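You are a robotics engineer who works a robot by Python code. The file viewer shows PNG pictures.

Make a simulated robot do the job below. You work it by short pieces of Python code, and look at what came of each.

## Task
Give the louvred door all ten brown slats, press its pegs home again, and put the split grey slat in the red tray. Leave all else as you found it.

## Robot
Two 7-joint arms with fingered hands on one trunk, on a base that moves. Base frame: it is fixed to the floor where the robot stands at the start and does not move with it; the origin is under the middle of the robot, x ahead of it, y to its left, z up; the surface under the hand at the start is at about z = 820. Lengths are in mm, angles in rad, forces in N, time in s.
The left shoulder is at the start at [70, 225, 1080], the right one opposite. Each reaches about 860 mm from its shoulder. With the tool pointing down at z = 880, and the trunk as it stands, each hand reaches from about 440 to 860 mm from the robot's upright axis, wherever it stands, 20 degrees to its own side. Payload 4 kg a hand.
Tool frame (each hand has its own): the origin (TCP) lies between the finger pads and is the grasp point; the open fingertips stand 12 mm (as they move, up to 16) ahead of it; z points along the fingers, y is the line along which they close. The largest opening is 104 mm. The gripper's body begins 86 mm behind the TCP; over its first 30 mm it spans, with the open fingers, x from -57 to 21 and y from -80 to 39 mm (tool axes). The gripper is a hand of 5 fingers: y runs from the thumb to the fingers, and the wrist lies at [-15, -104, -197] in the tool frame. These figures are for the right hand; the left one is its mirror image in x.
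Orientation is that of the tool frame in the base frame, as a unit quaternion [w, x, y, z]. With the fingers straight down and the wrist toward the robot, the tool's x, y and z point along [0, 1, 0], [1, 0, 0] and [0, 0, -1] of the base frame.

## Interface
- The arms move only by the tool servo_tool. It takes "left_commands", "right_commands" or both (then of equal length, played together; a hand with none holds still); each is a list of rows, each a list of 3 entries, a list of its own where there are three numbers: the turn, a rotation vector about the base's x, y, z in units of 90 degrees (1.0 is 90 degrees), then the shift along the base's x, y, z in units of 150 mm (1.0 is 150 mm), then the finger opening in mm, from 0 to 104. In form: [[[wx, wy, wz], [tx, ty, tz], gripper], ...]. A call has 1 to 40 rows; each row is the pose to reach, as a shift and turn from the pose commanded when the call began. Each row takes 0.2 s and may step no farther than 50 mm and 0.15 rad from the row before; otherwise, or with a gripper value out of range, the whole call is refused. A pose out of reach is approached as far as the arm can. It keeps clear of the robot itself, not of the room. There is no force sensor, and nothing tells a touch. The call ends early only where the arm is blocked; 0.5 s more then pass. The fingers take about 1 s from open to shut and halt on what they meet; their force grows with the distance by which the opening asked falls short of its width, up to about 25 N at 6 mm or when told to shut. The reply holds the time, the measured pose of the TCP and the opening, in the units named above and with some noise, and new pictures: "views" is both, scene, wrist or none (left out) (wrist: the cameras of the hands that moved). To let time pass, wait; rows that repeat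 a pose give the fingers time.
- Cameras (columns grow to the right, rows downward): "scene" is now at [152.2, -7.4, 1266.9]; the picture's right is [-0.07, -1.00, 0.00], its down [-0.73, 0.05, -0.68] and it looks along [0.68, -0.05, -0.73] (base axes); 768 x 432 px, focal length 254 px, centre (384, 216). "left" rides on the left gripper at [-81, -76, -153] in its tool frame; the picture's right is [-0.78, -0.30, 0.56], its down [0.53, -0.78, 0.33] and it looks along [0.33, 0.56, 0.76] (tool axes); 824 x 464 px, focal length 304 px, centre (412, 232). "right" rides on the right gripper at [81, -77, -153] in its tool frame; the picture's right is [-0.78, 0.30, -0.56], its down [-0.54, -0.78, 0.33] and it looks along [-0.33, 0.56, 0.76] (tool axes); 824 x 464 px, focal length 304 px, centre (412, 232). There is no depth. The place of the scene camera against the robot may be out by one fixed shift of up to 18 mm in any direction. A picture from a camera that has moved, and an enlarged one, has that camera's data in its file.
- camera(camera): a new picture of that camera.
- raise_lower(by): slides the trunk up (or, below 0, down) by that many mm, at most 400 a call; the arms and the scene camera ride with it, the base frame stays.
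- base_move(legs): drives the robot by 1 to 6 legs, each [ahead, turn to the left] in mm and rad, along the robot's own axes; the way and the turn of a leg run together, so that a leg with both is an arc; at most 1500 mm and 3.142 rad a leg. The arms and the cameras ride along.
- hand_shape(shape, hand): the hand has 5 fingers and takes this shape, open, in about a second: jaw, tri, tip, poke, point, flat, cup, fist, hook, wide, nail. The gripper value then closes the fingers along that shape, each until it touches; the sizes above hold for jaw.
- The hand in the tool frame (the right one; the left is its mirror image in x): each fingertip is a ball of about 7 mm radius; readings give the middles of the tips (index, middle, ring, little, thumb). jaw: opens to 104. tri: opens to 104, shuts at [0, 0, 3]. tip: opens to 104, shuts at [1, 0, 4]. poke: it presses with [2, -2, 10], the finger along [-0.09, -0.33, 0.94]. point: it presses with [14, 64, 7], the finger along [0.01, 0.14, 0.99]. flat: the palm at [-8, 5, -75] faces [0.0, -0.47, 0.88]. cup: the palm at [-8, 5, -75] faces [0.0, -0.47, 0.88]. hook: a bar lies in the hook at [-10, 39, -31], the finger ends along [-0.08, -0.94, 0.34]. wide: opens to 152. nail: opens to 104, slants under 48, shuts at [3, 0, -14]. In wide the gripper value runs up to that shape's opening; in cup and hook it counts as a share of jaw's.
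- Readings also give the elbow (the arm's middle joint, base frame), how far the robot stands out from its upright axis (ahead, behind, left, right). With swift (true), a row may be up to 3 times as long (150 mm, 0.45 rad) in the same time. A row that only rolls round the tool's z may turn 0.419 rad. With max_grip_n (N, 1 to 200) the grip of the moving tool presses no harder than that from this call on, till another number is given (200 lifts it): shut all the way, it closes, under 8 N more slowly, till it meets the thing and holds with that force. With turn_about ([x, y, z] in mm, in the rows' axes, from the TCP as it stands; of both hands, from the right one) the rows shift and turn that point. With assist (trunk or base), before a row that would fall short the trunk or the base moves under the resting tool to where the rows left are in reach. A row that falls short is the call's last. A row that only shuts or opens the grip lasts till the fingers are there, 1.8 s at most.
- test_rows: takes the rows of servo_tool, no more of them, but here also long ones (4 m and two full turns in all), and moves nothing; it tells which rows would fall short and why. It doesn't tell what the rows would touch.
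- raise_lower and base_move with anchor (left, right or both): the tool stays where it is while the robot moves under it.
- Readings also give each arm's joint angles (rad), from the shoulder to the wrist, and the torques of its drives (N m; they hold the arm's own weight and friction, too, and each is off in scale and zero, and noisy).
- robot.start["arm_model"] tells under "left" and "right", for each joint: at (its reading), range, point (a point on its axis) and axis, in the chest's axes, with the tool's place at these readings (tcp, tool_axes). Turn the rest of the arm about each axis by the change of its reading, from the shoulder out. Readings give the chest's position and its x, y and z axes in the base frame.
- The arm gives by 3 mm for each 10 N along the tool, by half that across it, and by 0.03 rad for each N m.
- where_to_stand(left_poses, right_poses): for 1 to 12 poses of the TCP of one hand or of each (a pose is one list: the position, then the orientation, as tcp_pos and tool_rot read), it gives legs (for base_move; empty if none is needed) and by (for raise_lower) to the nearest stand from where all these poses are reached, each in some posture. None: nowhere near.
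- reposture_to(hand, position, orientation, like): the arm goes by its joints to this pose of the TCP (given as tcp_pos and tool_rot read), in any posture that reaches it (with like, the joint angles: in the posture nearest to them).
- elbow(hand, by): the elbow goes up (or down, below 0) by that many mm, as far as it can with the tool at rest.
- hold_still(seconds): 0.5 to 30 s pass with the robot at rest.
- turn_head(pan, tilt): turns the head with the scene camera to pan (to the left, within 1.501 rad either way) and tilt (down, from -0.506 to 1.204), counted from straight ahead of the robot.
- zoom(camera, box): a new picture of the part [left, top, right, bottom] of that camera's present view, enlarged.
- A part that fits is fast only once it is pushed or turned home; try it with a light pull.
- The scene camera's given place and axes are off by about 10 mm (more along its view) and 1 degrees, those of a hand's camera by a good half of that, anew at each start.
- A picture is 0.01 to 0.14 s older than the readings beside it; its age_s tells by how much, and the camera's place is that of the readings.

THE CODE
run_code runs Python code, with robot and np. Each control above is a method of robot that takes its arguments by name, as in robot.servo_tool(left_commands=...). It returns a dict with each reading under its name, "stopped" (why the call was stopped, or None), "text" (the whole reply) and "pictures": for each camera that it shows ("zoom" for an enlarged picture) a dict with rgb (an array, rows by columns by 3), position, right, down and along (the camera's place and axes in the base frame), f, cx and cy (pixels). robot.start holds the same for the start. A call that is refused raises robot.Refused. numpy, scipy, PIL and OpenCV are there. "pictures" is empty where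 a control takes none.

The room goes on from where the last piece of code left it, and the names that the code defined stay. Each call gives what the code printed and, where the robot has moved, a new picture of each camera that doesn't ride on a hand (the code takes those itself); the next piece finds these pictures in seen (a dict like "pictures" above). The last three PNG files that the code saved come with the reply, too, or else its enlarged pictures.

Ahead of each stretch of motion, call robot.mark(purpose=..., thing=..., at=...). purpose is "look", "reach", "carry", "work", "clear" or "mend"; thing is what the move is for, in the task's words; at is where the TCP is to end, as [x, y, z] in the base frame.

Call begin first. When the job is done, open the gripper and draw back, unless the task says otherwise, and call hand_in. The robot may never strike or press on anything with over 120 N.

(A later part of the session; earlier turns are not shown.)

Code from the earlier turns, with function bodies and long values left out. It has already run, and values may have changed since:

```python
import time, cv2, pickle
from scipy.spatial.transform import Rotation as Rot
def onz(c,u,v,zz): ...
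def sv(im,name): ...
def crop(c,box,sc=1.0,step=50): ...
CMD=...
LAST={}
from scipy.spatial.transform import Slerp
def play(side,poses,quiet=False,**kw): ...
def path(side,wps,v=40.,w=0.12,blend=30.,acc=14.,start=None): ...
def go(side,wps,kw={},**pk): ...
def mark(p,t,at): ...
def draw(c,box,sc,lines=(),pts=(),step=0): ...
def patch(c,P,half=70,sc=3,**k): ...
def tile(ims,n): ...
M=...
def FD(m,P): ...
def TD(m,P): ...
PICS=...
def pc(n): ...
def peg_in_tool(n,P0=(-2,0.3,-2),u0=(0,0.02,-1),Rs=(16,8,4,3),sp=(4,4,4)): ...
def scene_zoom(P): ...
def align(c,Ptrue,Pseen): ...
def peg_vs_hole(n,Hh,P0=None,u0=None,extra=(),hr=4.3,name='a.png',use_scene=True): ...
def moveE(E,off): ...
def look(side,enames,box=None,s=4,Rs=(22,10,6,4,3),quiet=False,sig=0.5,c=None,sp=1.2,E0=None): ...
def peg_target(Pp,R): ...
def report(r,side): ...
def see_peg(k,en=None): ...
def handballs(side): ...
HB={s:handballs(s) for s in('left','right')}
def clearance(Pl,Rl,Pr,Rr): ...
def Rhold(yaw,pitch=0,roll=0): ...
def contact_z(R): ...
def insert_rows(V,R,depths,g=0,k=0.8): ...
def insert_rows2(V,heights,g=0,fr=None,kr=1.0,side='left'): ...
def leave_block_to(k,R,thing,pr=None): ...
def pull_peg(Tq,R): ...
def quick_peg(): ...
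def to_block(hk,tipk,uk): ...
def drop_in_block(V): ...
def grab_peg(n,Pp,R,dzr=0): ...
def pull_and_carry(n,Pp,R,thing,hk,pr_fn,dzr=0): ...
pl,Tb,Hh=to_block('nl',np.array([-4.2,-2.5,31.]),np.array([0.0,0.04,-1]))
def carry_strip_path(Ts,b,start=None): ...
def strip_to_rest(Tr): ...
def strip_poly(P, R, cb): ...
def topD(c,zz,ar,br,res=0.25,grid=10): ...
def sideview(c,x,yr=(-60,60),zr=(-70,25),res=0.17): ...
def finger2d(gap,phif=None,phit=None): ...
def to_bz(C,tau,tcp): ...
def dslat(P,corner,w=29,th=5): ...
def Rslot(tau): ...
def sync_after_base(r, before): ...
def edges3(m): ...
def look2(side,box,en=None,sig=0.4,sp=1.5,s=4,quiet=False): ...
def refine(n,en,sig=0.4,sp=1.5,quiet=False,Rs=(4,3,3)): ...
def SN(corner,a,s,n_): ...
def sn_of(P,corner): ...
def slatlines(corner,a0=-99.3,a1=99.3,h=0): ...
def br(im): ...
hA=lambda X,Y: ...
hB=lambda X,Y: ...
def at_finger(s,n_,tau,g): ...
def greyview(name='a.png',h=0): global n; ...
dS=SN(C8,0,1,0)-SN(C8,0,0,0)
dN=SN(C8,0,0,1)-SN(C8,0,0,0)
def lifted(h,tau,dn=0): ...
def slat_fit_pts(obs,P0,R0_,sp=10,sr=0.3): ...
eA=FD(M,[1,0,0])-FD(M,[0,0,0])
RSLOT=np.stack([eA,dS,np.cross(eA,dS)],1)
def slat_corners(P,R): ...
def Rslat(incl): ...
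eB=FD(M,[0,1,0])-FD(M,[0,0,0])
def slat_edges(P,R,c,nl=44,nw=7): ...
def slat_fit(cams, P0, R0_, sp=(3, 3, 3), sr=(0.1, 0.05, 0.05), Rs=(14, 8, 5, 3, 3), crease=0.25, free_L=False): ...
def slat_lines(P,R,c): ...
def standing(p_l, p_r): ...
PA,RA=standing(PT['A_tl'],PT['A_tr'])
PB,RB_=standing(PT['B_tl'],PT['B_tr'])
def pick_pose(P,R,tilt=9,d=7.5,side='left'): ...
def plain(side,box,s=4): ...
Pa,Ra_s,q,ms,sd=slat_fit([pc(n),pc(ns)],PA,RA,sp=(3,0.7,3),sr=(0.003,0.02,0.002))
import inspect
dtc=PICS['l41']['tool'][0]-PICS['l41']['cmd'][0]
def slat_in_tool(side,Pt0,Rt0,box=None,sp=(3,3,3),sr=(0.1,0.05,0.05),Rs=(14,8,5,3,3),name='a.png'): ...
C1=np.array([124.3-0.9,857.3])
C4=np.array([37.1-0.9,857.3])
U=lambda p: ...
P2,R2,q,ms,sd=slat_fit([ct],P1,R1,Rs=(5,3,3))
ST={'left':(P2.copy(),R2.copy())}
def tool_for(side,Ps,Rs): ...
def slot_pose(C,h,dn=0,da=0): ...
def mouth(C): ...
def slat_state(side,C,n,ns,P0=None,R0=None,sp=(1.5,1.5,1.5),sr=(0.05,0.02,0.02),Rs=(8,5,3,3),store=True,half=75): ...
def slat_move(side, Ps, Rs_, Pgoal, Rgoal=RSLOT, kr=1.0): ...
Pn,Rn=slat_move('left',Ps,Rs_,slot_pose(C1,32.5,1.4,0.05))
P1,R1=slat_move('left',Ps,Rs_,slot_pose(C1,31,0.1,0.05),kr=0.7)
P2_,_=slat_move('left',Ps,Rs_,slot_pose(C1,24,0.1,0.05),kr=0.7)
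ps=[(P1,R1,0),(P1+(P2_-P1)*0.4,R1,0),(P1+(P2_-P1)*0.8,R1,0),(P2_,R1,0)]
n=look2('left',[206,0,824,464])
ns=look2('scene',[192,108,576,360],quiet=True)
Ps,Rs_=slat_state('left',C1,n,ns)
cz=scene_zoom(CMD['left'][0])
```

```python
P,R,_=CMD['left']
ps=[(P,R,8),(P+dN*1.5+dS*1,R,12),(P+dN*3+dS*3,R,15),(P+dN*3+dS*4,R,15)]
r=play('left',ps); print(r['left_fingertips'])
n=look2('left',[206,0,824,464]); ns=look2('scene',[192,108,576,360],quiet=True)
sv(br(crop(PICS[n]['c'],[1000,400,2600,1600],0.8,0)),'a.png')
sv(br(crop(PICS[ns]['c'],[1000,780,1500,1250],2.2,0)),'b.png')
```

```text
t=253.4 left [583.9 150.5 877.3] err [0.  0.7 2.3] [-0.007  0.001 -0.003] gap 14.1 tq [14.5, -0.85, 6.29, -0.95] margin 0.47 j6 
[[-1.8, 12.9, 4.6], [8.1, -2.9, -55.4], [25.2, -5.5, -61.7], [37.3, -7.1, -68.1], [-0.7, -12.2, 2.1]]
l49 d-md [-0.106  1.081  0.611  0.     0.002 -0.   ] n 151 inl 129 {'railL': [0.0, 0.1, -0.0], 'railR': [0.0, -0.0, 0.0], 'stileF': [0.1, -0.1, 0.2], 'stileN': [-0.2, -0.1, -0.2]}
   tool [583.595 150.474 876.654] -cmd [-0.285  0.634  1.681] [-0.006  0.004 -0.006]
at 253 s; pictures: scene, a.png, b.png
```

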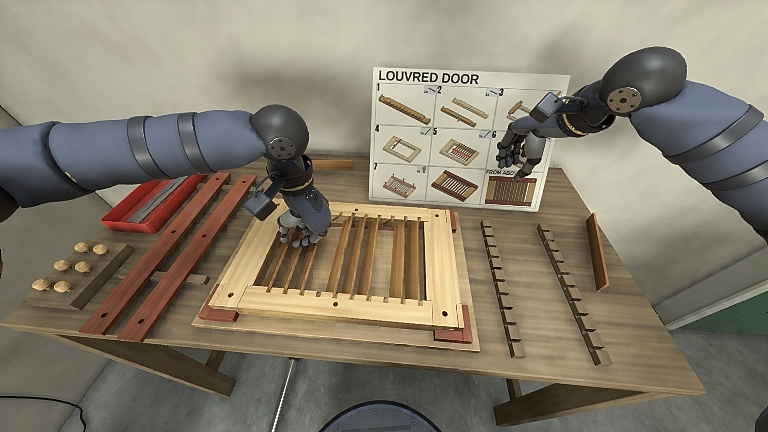

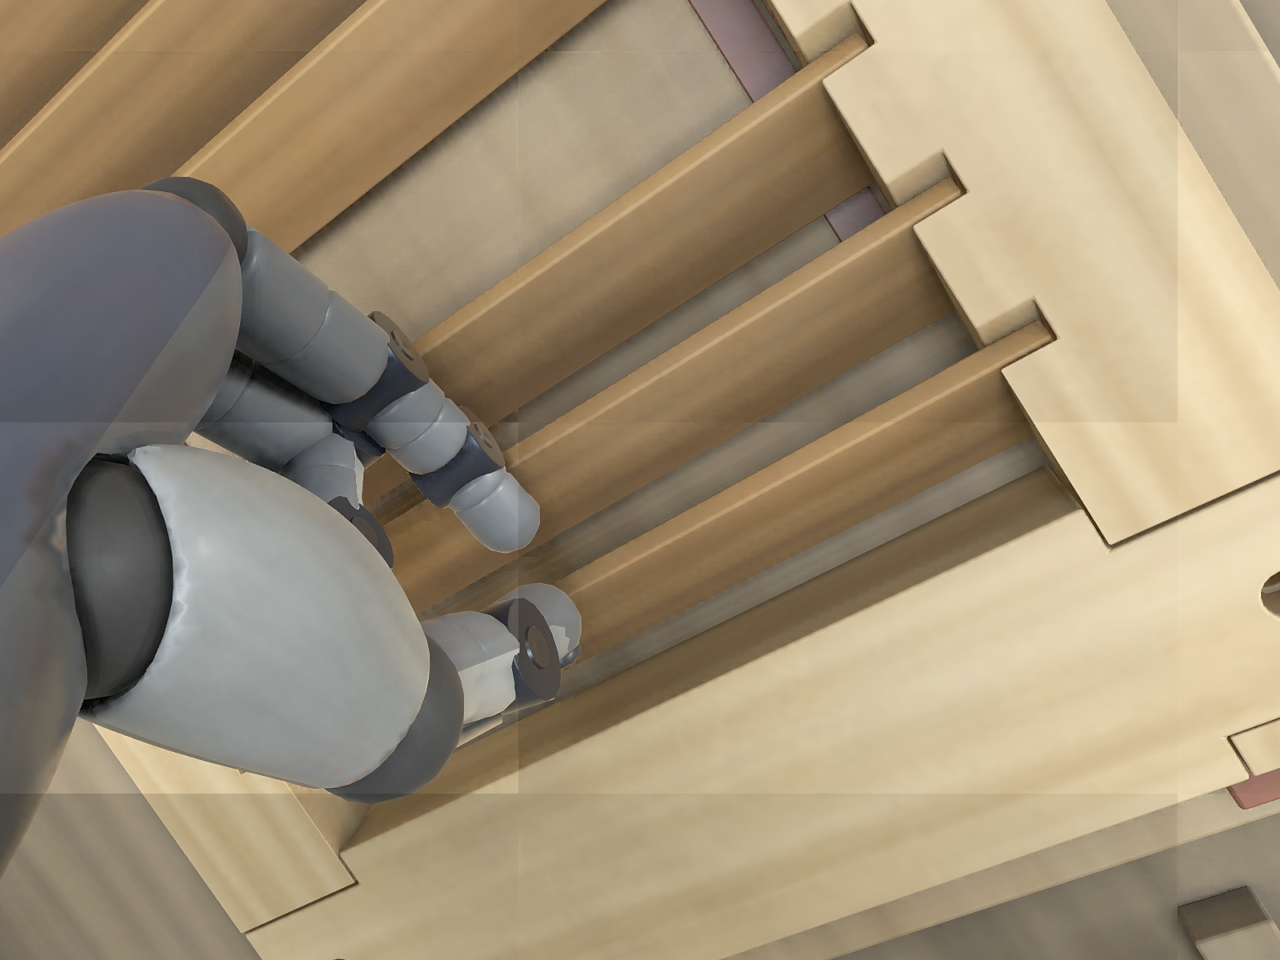

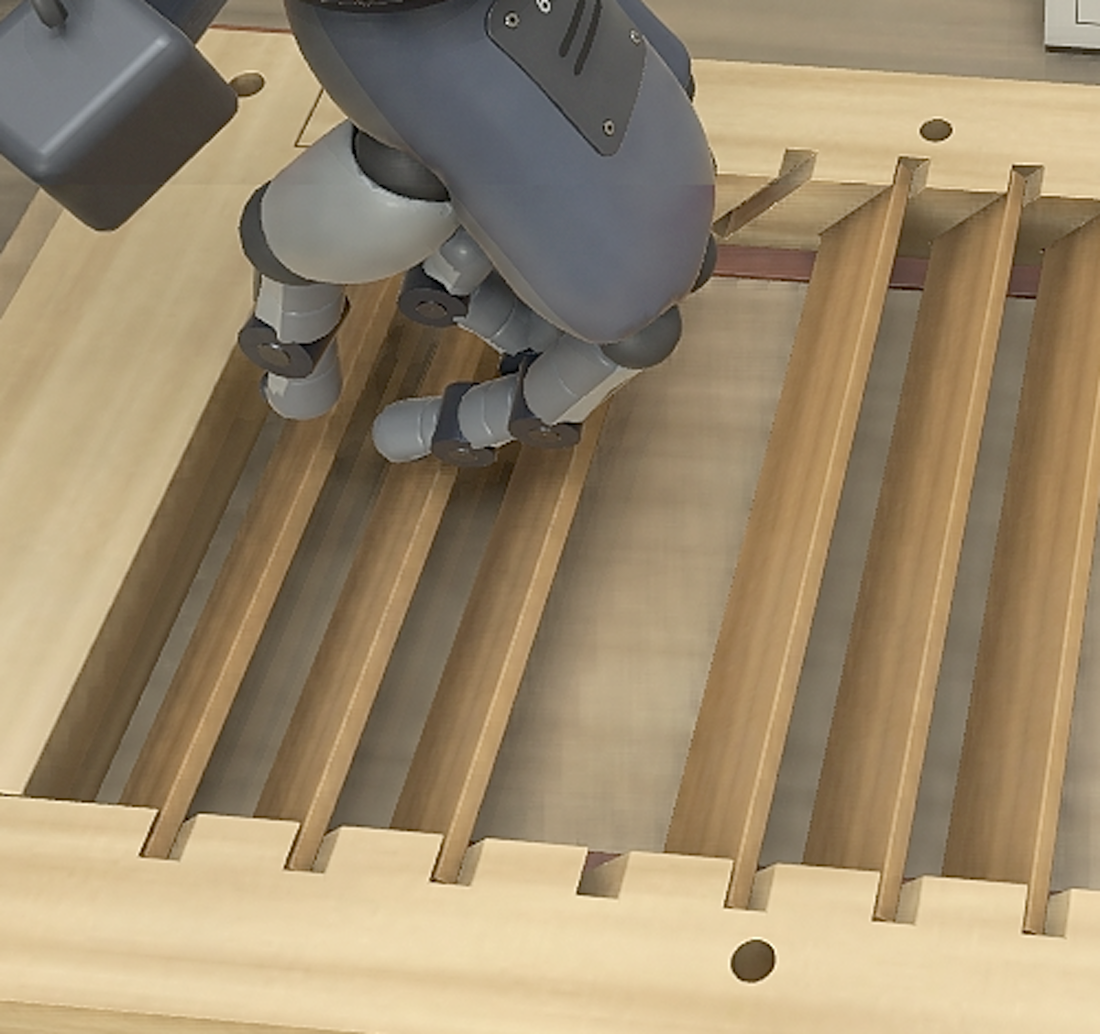

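```python
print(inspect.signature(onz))
c=pc('l41'); 
for uv in((1648,800),(2640,100),(2000,560)): print(uv,onz(c,uv,818.4),TD(M,onz(c,uv,818.4)))
Pb,Rb_s,q,ms,sd=slat_fit([c],PB+(Pa-PA),RB_,sp=(3,1,3),sr=(0.02,0.03,0.01)); print(Pb,Rb_s.T,q,sd)
sv(br(draw(c,[1200,200,2800,1400],0.8,lines=slat_lines(Pb,Rb_s,c))),'a.png')
Tb,Rb=pick_pose(Pb,Rb_s); print(Tb)
hb=HB['left']; W=hb[:,:3]@Rb.T+Tb; print('hand front x',(W[:,0]+hb[:,3]).max())
```

```text
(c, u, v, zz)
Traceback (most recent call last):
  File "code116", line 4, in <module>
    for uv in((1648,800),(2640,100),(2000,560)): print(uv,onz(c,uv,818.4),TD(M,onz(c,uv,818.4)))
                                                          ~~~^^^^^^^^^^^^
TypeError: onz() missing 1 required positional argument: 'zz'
at 253 s; pictures: none, as the robot has not moved
```

```python
c=pc('l41'); 
for uv in((1648,790),(2640,100),(2000,552)): print(uv,onz(c,*uv,818.4),TD(M,onz(c,*uv,818.4)))
Pb,Rb_s,q,ms,sd=slat_fit([c],PB+(Pa-PA),RB_,sp=(3,1,3),sr=(0.02,0.03,0.01)); print(Pb,Rb_s.T,q,sd)
sv(br(draw(c,[1200,0,2800,1400],0.8,lines=slat_lines(Pb,Rb_s,c),step=200)),'a.png')
Tb,Rb=pick_pose(Pb,Rb_s); print(Tb)
hb=HB['left']; W=hb[:,:3]@Rb.T+Tb; print('hand front x',(W[:,0]+hb[:,3]).max())
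```

```text
(1648, 790) [969.895 187.554 818.4  ] [376.576 200.852 818.4  ]
(2640, 100) [939.755 -32.589 818.4  ] [377.908 -21.341 818.4  ]
(2000, 552) [955.087  93.026 818.4  ] [375.3  105.18 818.4 ]
[887.904 139.17  833.527] [[ 0.037  0.999  0.002]
 [ 0.015 -0.003  1.   ]
 [ 0.999 -0.037 -0.015]] [(99, 87)] [0.306 0.184 0.16  0.004 0.005 0.005]
[888.033 139.766 843.683]
hand front x 928.2347932060367
at 253 s; pictures: a.png
```

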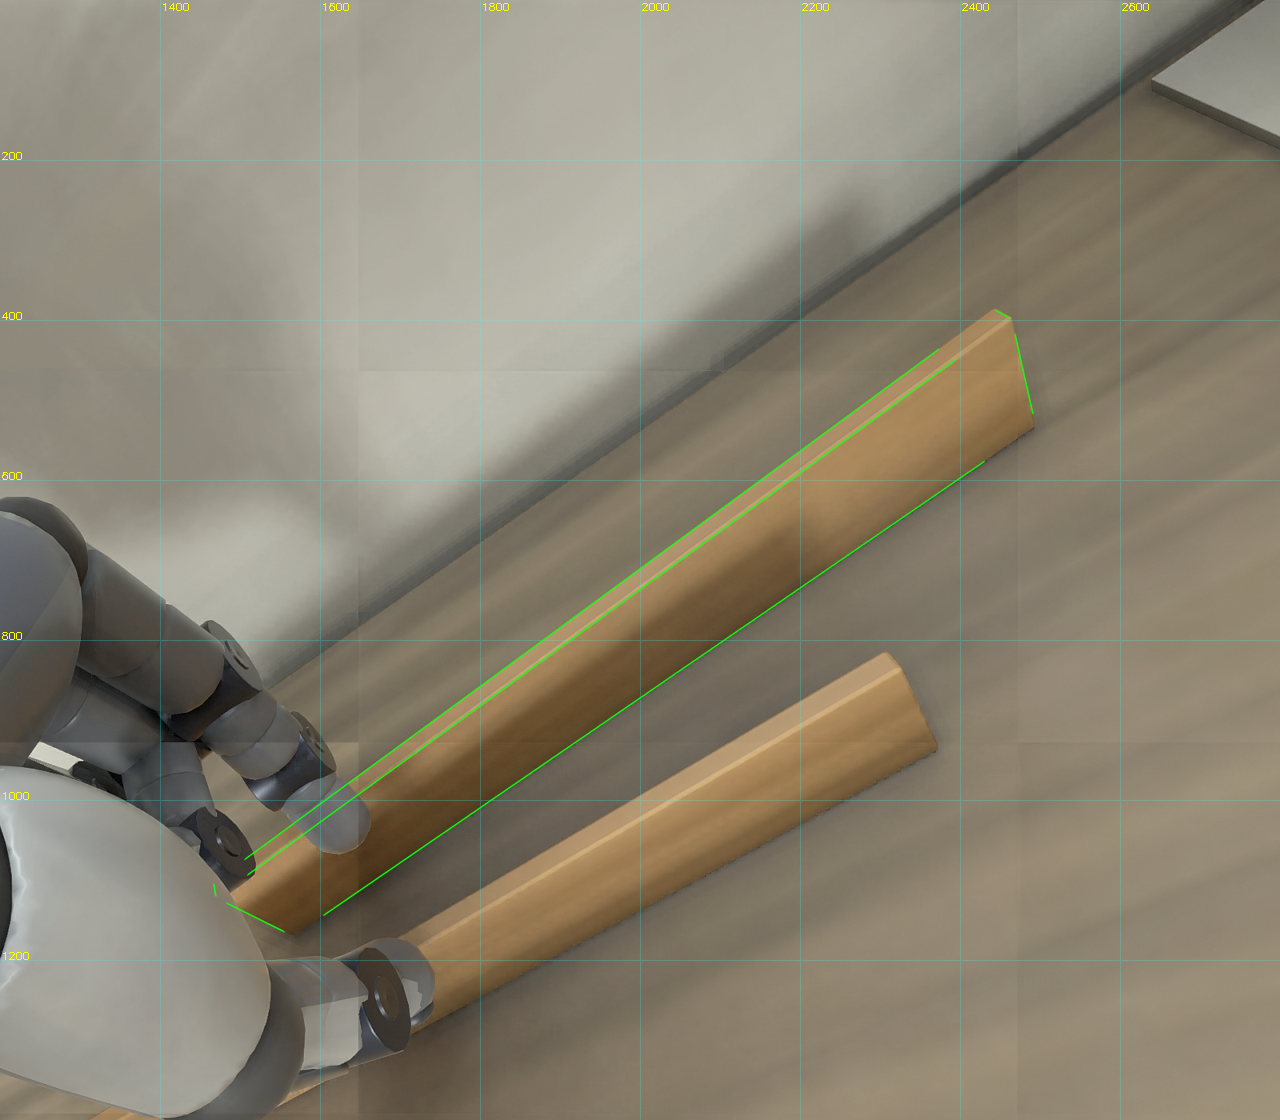

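```python
P,R,_=CMD['left']; Tgb=Tb-dtc
sl=Slerp([0,1],Rot.from_matrix([R,Rb]))
wps=[(P+[8,0,28],sl(0.05).as_matrix(),16),(Tgb+[-45,0,62],sl(0.9).as_matrix(),20),(Tgb+[0,0,20],Rb,20,16)]
mark('reach','brown slat',Tgb)
r=go('left',wps,v=42,w=0.135,blend=35,acc=10)
Pt,Rt,ct=slat_in_tool('left',Rb.T@(Pb-Tb-[0,0,20]),Rb.T@Rb_s,[206,100,824,464],Rs=(20,14,8,5,3,3))
```

```text
t=257.5 left [887.2 141.7 862.8] err [-0.2 -1.   0. ] [ 0.     0.004 -0.003] gap 20.0 tq [19.52, 0.31, 6.33, -0.24] margin 0.85 j2 
slat in tool [-0.766 -4.583 30.866] axes
 [[ 1.    -0.001  0.001]
 [ 0.001  0.154 -0.988]
 [ 0.     0.988  0.154]] [(77, 73)] sd [0.108 0.389 0.249 0.004 0.003 0.005]
at 258 s; pictures: scene, a.png
```

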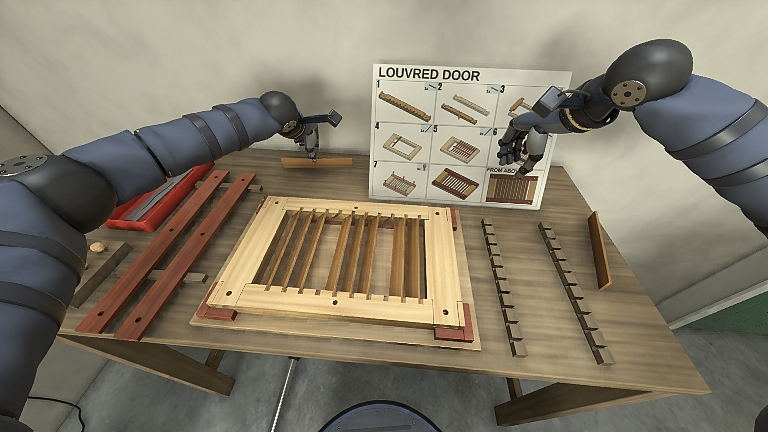

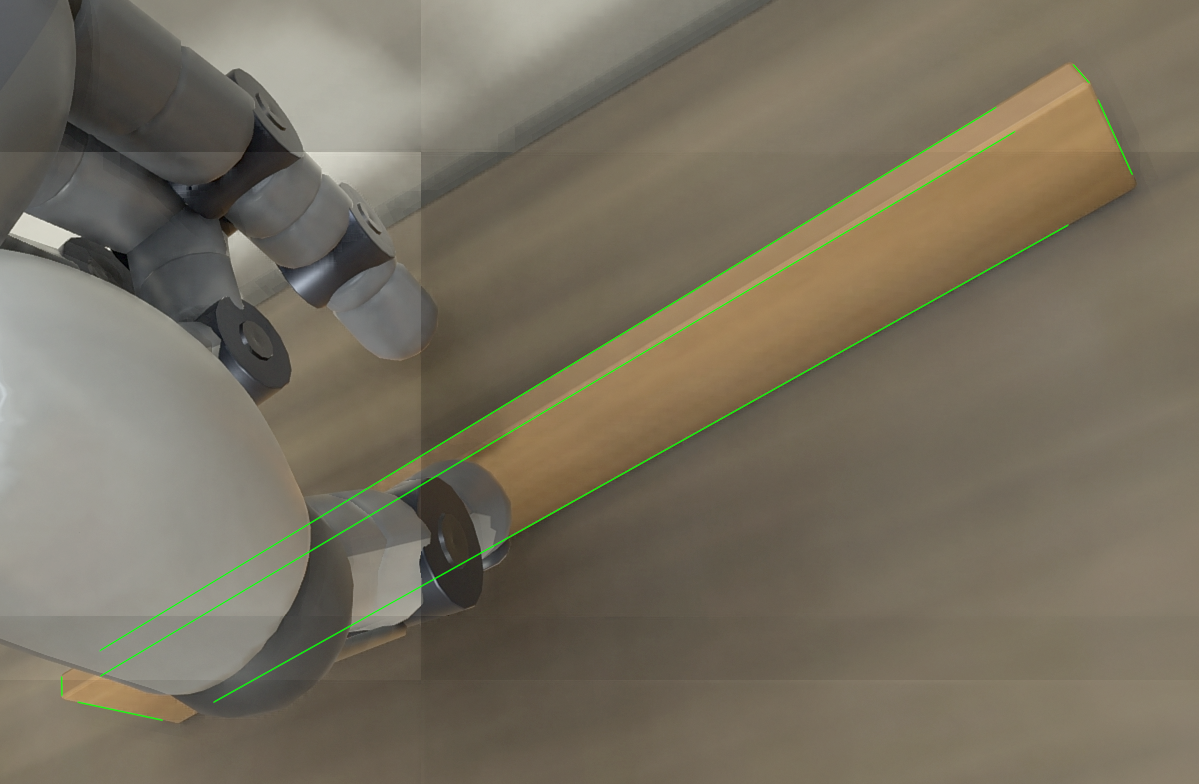

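```python
print(LAST['left_elbow'],LAST['chest position'],LAST['left_joint angles'])
P,R,_=CMD['left']; Tg=P+R@(Pt-np.array([-0.6,-0.3,10.0])); print(Tg-P)
mark('reach','brown slat',Tg)
ps=path('left',[(Tg+[0,0,8],R,19),(Tg,R,16)],v=12,w=0.1,blend=5,acc=6)+[(Tg,R,8),(Tg,R,0),(Tg,R,0),(Tg,R,0)]
r=play('left',ps,max_grip_n=12); print(r['left_fingertips'])
mark('carry','brown slat',SN(C4,0,30,-2.5))
ps=path('left',[(Tg+[0,0,12],R,0),(Tg+[-30,2,50],R,0)],v=22,w=0.1,blend=8,acc=7)
r=play('left',ps)
Pt,Rt,ct=slat_in_tool('left',P2,R2,[206,100,824,464],Rs=(20,14,8,5,3,3))
```

```text
[509.0, 349.5, 1063.4] [133.1, 0.3, 1074.6] [1.532, 0.445, -1.607, 1.161, 0.963, -0.927, 0.899]
[ -0.971  -0.13  -21.279]
t=260.0 left [886.7 142.6 843.2] err [0.2 0.1 1.7] [ 0.002  0.003 -0.003] gap 6.2 tq [19.01, -0.01, 6.08, -0.16] margin 0.85 j2 
[[-1.6, 6.0, 3.2], [8.8, -2.4, -56.6], [25.4, -6.1, -63.7], [35.9, -7.4, -68.9], [-0.2, -7.8, 2.1]]
t=261.5 left [856.7 144.5 893.2] err [ 0.2 -0.   1.7] [ 0.    -0.004 -0.002] gap 6.2 tq [18.53, -0.12, 6.87, -0.74] margin 0.94 j2 
slat in tool [-1.417 -0.073  7.816] axes
 [[ 0.997  0.072 -0.001]
 [-0.01   0.123 -0.992]
 [-0.071  0.99   0.123]] [(71, 66)] sd [0.089 0.356 0.22  0.004 0.003 0.004]
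at 262 s; pictures: scene, a.png
```

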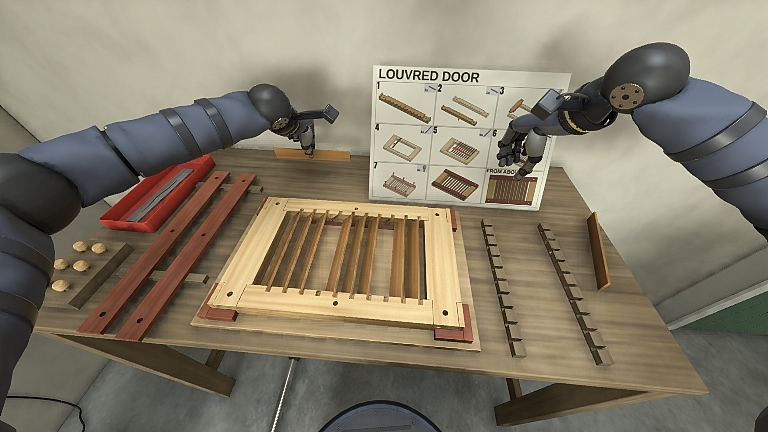

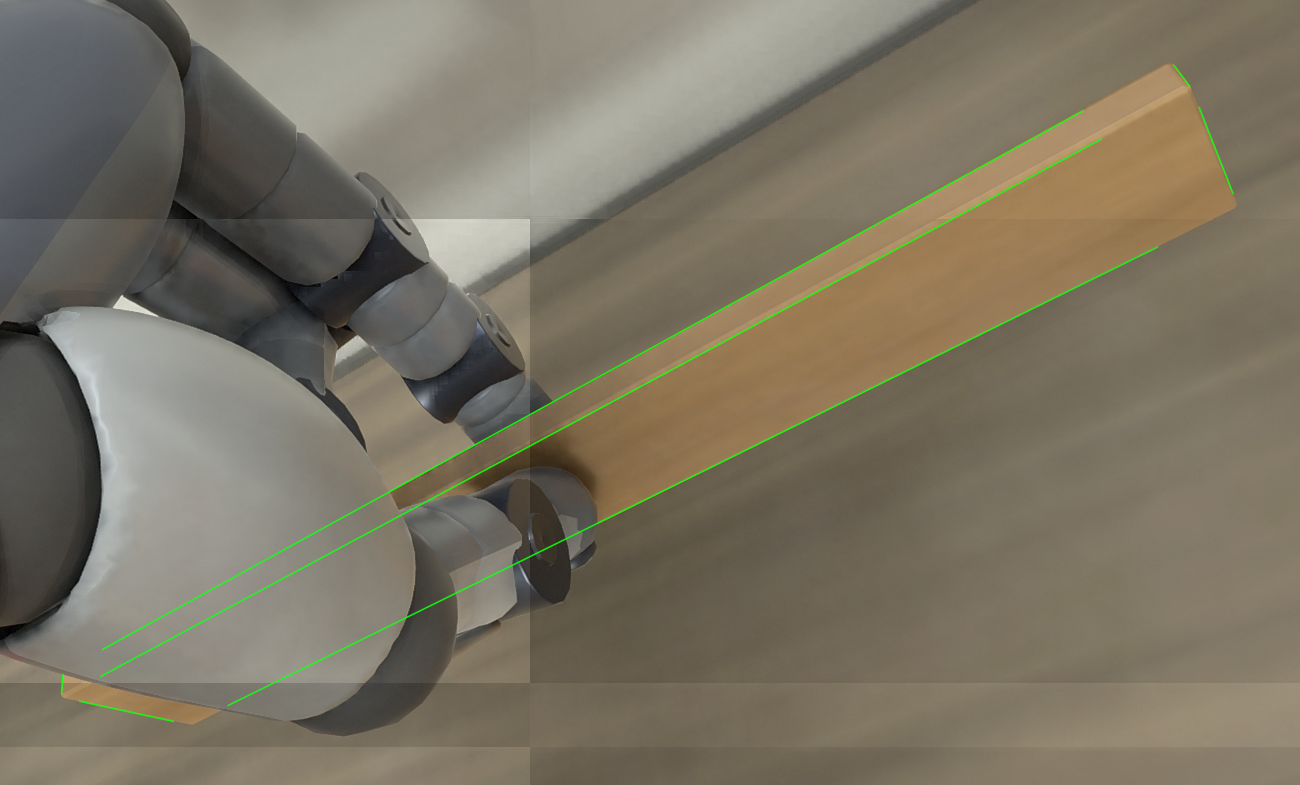

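```python
ST['left']=(Pt.copy(),Rt.copy())
Ph,Rh=tool_for('left',slot_pose(C4,42,1.0,-0.8),RSLOT)
P,R,_=CMD['left']; sl=Slerp([0,1],Rot.from_matrix([R,Rh]))
wps=[(FD(M,[190,125,930]),sl(0.17).as_matrix(),0),(Ph+dS*20+[0,0,14]+eA*20+eB*8,sl(0.93).as_matrix(),0),(Ph,Rh,0,14)]
ps=path('left',wps,v=36,w=0.11,blend=40,acc=8)
K=[TD(M,slat_corners(p+Rr@Pt,Rr@Rt)) for p,Rr,g in ps]; print([round(k[:,2].min()) for k in K],min(clearance(p,Rr,*CMD['right'][:2]) for p,Rr,g in ps))
mark('carry','brown slat',Ph)
r=go('left',wps,v=36,w=0.11,blend=40,acc=8)
n=look2('left',[206,0,824,464]); ns=look2('scene',[192,108,576,360],quiet=True)
Ps,Rs_=slat_state('left',C4,n,ns)
```

```text
[870, 874, 881, 889, 893, 891, 888, 885, 883, 881, 880, 880, 881, 881, 883, 885, 885, 882, 875, 868, 864] 151.7343909032078
t=266.1 left [570.1  53.1 883.9] err [-0.7  0.3  2. ] [-0.006 -0.001 -0.001] gap 6.2 tq [14.72, 0.59, 6.35, -1.07] margin 0.50 j6 
l51 d-md [-0.943  0.207 -0.043 -0.001  0.003 -0.   ] n 221 inl 192 {'railL': [0.1, -0.0, -0.4], 'railR': [0.0, 0.2, 0.2], 'stileF': [0.1, -0.2, 0.5], 'stileN': [-0.3, -0.0, -0.3]}
   tool [570.183  52.684 883.57 ] -cmd [-0.66  -0.075  1.703] [-0.007  0.002 -0.004]
in tool [-1.726 -0.042  7.593] change [-0.309  0.032 -0.223] [-0.002  0.02  -0.009] [(71, 68), (77, 64)] sd [0.043 0.139 0.088 0.003 0.001 0.002]
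rot vs slot (roll about a, about s, about -n) [-0.01   0.016 -0.008] centre [-1.74  29.056 -0.489]
near bottom lower [-101.195   15.346   -4.703] bottom upper [-101.274   15.299    0.296] top upper [-101.055   44.296    0.576]
far bottom lower [97.575 13.816 -1.553] bottom upper [97.495 13.768  3.446] top upper [97.714 42.766  3.726]
at 266 s; pictures: scene, a.png
```

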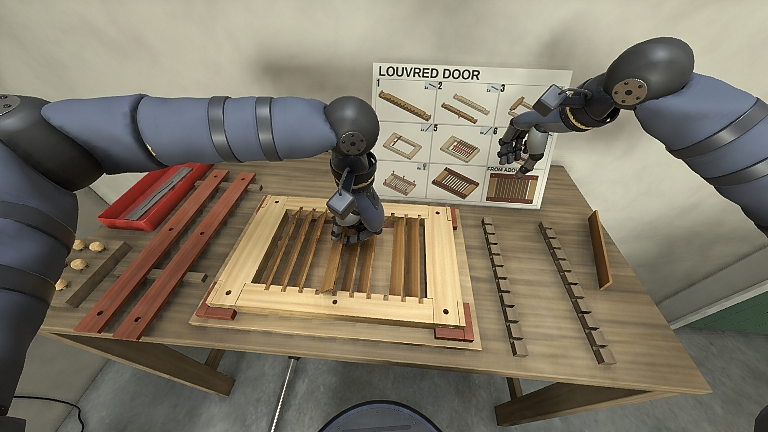

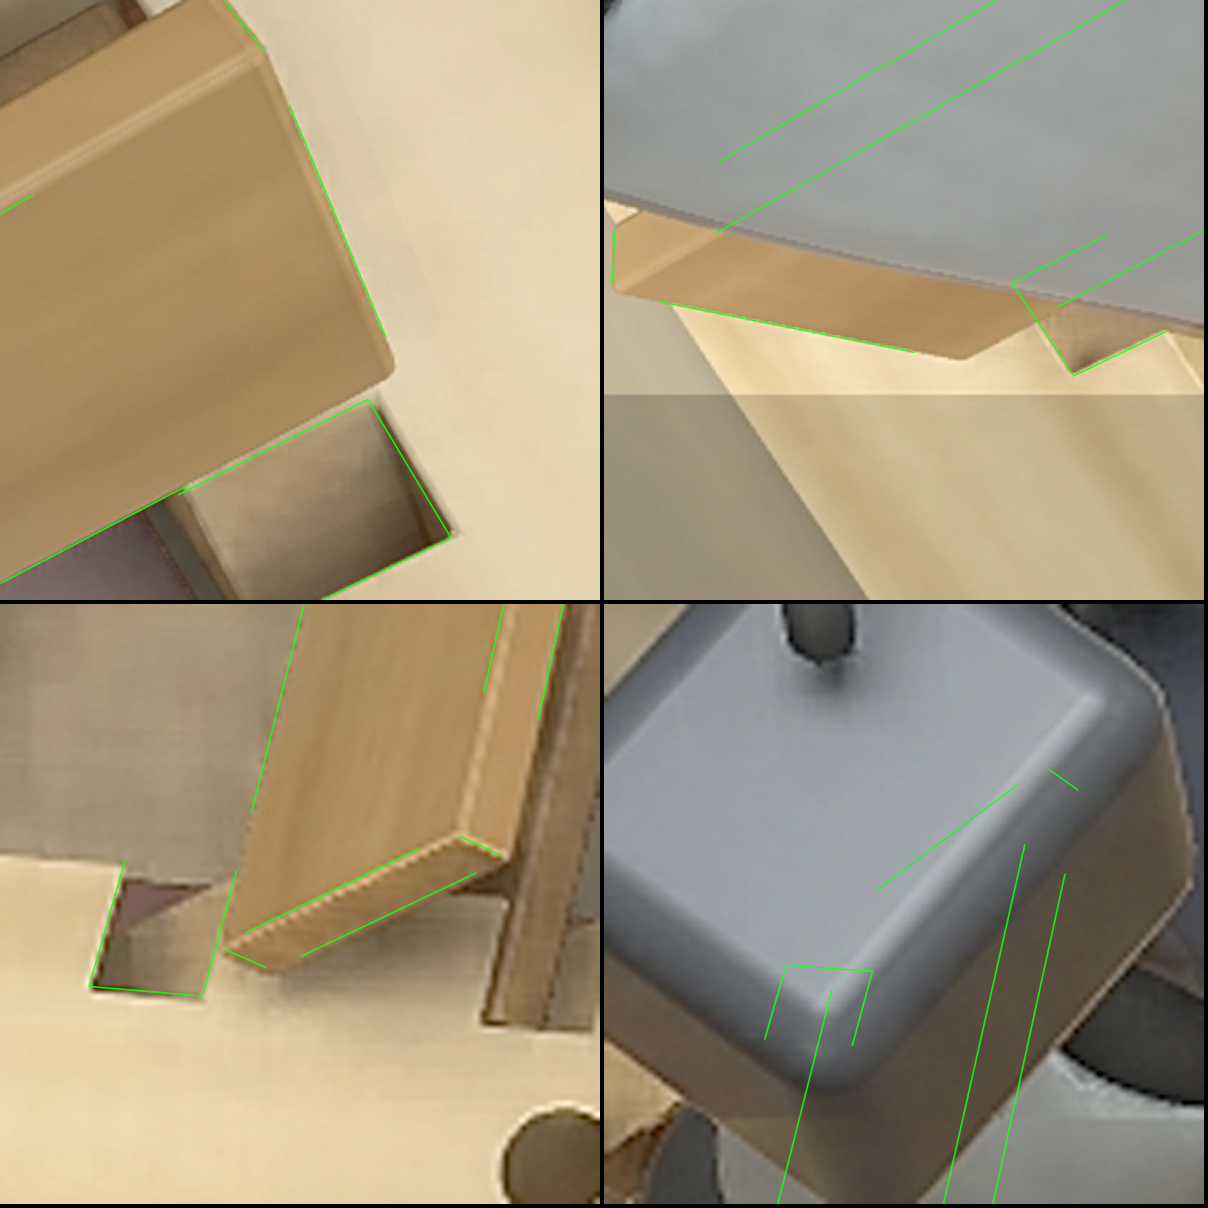

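```python
mark('work','brown slat into its slots',tool_for('left',slot_pose(C4,25),RSLOT)[0])
Pn,Rn=slat_move('left',Ps,Rs_,slot_pose(C4,33.5,1.5,0.0))
ps=path('left',[(Pn,Rn,0)],v=5,w=0.05,acc=3); print(len(ps))
r=play('left',ps)
n=look2('left',[206,0,824,464]); ns=look2('scene',[192,108,576,360],quiet=True)
Ps,Rs_=slat_state('left',C4,n,ns)
```

```text
3
t=267.0 left [572.6  58.1 876.8] err [-0.9 -1.   2.5] [-0.004 -0.005 -0.001] gap 6.2 tq [14.84, 0.39, 6.36, -0.78] margin 0.50 j6 
l53 d-md [-1.533  0.328 -0.802  0.     0.001  0.   ] n 211 inl 186 {'railL': [-0.0, 0.0, -0.4], 'railR': [-0.0, 0.2, 0.2], 'stileF': [0.2, -0.2, 0.5], 'stileN': [-0.2, -0.0, -0.3]}
   tool [572.959  58.835 876.225] -cmd [-0.509 -0.279  1.884] [-0.002 -0.001 -0.001]
in tool [-1.818  0.106  7.836] change [-0.092  0.148  0.243] [0.004 0.002 0.003] [(72, 65), (78, 60)] sd [0.044 0.145 0.09  0.003 0.001 0.002]
rot vs slot (roll about a, about s, about -n) [0.009 0.007 0.003] centre [ 0.103 19.025 -1.147]
near bottom lower [-99.235   4.202  -4.178] bottom upper [-99.269   4.249   0.821] top upper [-99.354  33.248   0.547]
far bottom lower [99.56   4.803 -2.841] bottom upper [99.526  4.851  2.159] top upper [99.44  33.849  1.885]
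at 267 s; pictures: scene, a.png
```

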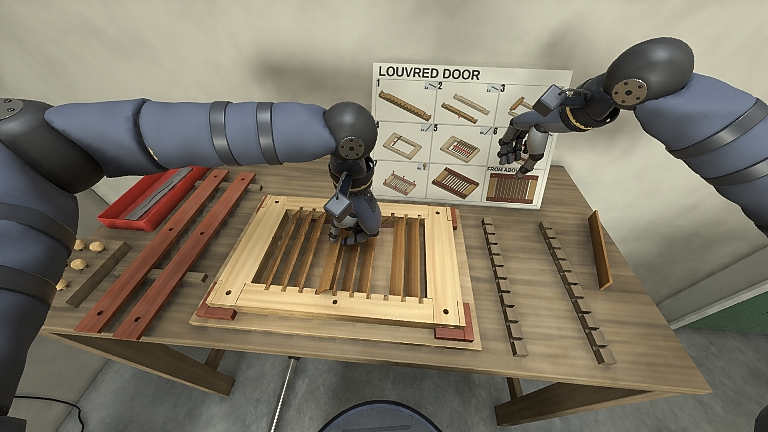

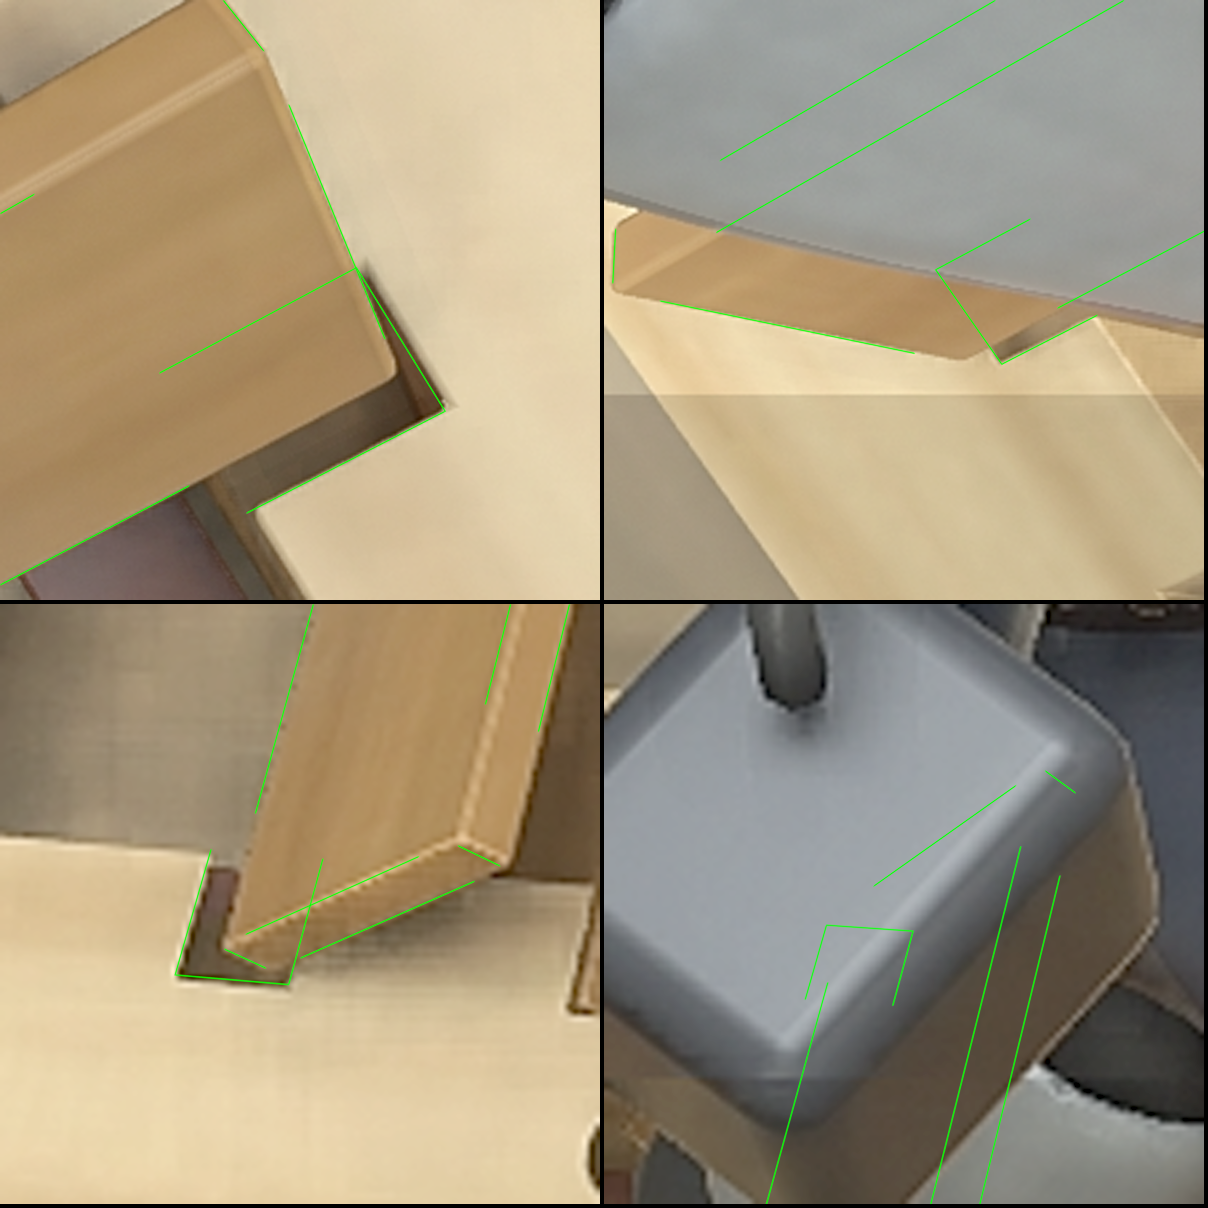

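```python
P1,R1=slat_move('left',Ps,Rs_,slot_pose(C4,31.5,-0.1,0.0),kr=0.8)
P2_,_=slat_move('left',Ps,Rs_,slot_pose(C4,25,-0.1,0.0),kr=0.8)
ps=[(P1,R1,0),(P1+(P2_-P1)*0.35,R1,0),(P1+(P2_-P1)*0.8,R1,0),(P2_,R1,0)]
r=play('left',ps)
n=look2('left',[206,0,824,464]); ns=look2('scene',[192,108,576,360],quiet=True)
Ps,Rs_=slat_state('left',C4,n,ns)
```

```text
t=268.0 left [573.9  63.3 869.6] err [-0.2 -0.8  2.3] [-0.003 -0.001  0.003] gap 5.8 tq [14.61, 0.32, 6.16, -0.89] margin 0.51 j6 
l55 d-md [-0.253  0.816 -0.248 -0.001  0.002 -0.001] n 200 inl 173 {'railL': [0.0, -0.0, -0.4], 'railR': [-0.0, 0.2, 0.1], 'stileF': [0.2, -0.2, 0.5], 'stileN': [-0.2, -0.0, -0.3]}
   tool [574.203  64.213 869.538] -cmd [0.099 0.094 2.228] [-0.004  0.001  0.002]
in tool [-2.876 -0.271  7.855] change [-1.058 -0.377  0.019] [-0.    -0.007  0.014] [(71, 66), (82, 60)] sd [0.053 0.164 0.102 0.003 0.001 0.002]
rot vs slot (roll about a, about s, about -n) [-0.    -0.005  0.011] centre [-0.554 10.37  -1.734]
near bottom lower [-99.794  -5.258  -3.736] bottom upper [-99.769  -5.259   1.264] top upper [-100.098   23.739    1.27 ]
far bottom lower [98.991 -2.998 -4.739] bottom upper [99.016 -2.999  0.261] top upper [98.686 25.999  0.267]
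at 268 s; pictures: scene, a.png
```

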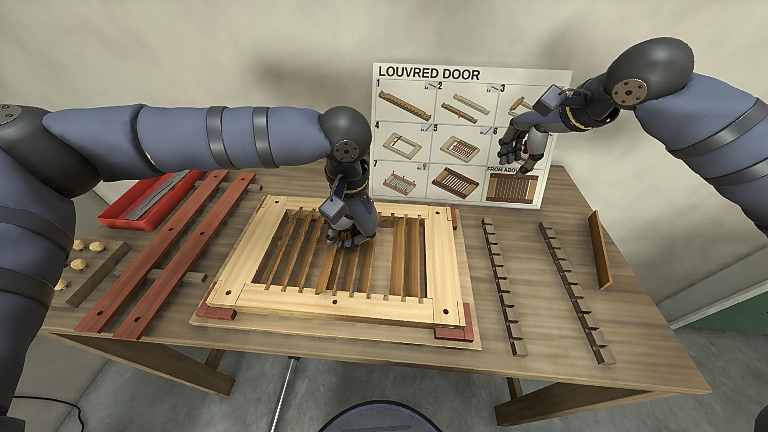

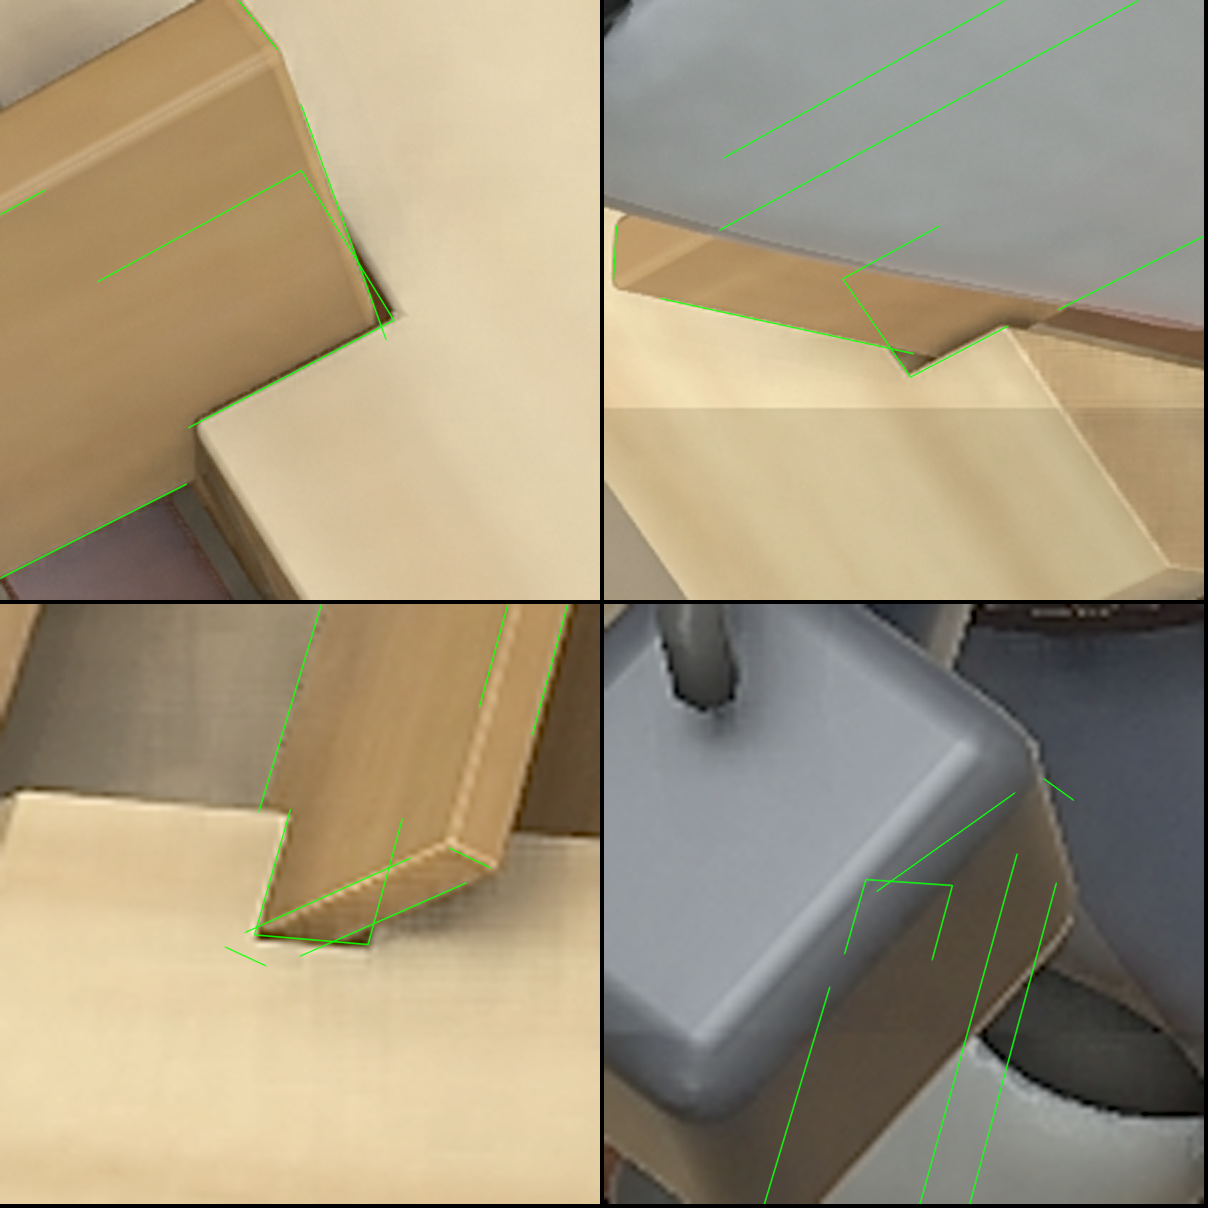

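```python
P,R,_=CMD['left']
ps=[(P+dN*0.3,R,8),(P+dN*2+dS*1,R,12),(P+dN*3.2+dS*3,R,15),(P+dN*3.2+dS*4,R,15)]
r=play('left',ps); print(r['left_fingertips'])
n=look2('left',[206,0,824,464]); ns=look2('scene',[192,108,576,360],quiet=True)
sv(br(crop(PICS[n]['c'],[1000,400,2600,1600],0.8,0)),'a.png')
sv(br(crop(PICS[ns]['c'],[1100,780,1700,1250],2,0)),'b.png')
```

```text
t=269.3 left [574.4  62.7 874.3] err [ 0.4 -0.9  1.9] [-0.001  0.     0.005] gap 15.7 tq [15.3, -0.47, 6.28, -1.22] margin 0.50 j6 
[[-3.2, 12.0, 3.3], [8.5, -4.3, -56.8], [24.6, -6.0, -64.8], [37.4, -7.3, -69.0], [-0.6, -13.4, 2.0]]
l57 d-md [-0.074  1.31   0.687 -0.001  0.002 -0.   ] n 204 inl 179 {'railL': [0.0, -0.0, -0.4], 'railR': [0.0, 0.2, 0.2], 'stileF': [0.2, -0.2, 0.5], 'stileN': [-0.3, -0.0, -0.3]}
   tool [574.556  63.821 873.648] -cmd [0.531 0.262 1.247] [-0.003  0.002  0.001]
at 269 s; pictures: scene, a.png, b.png
```

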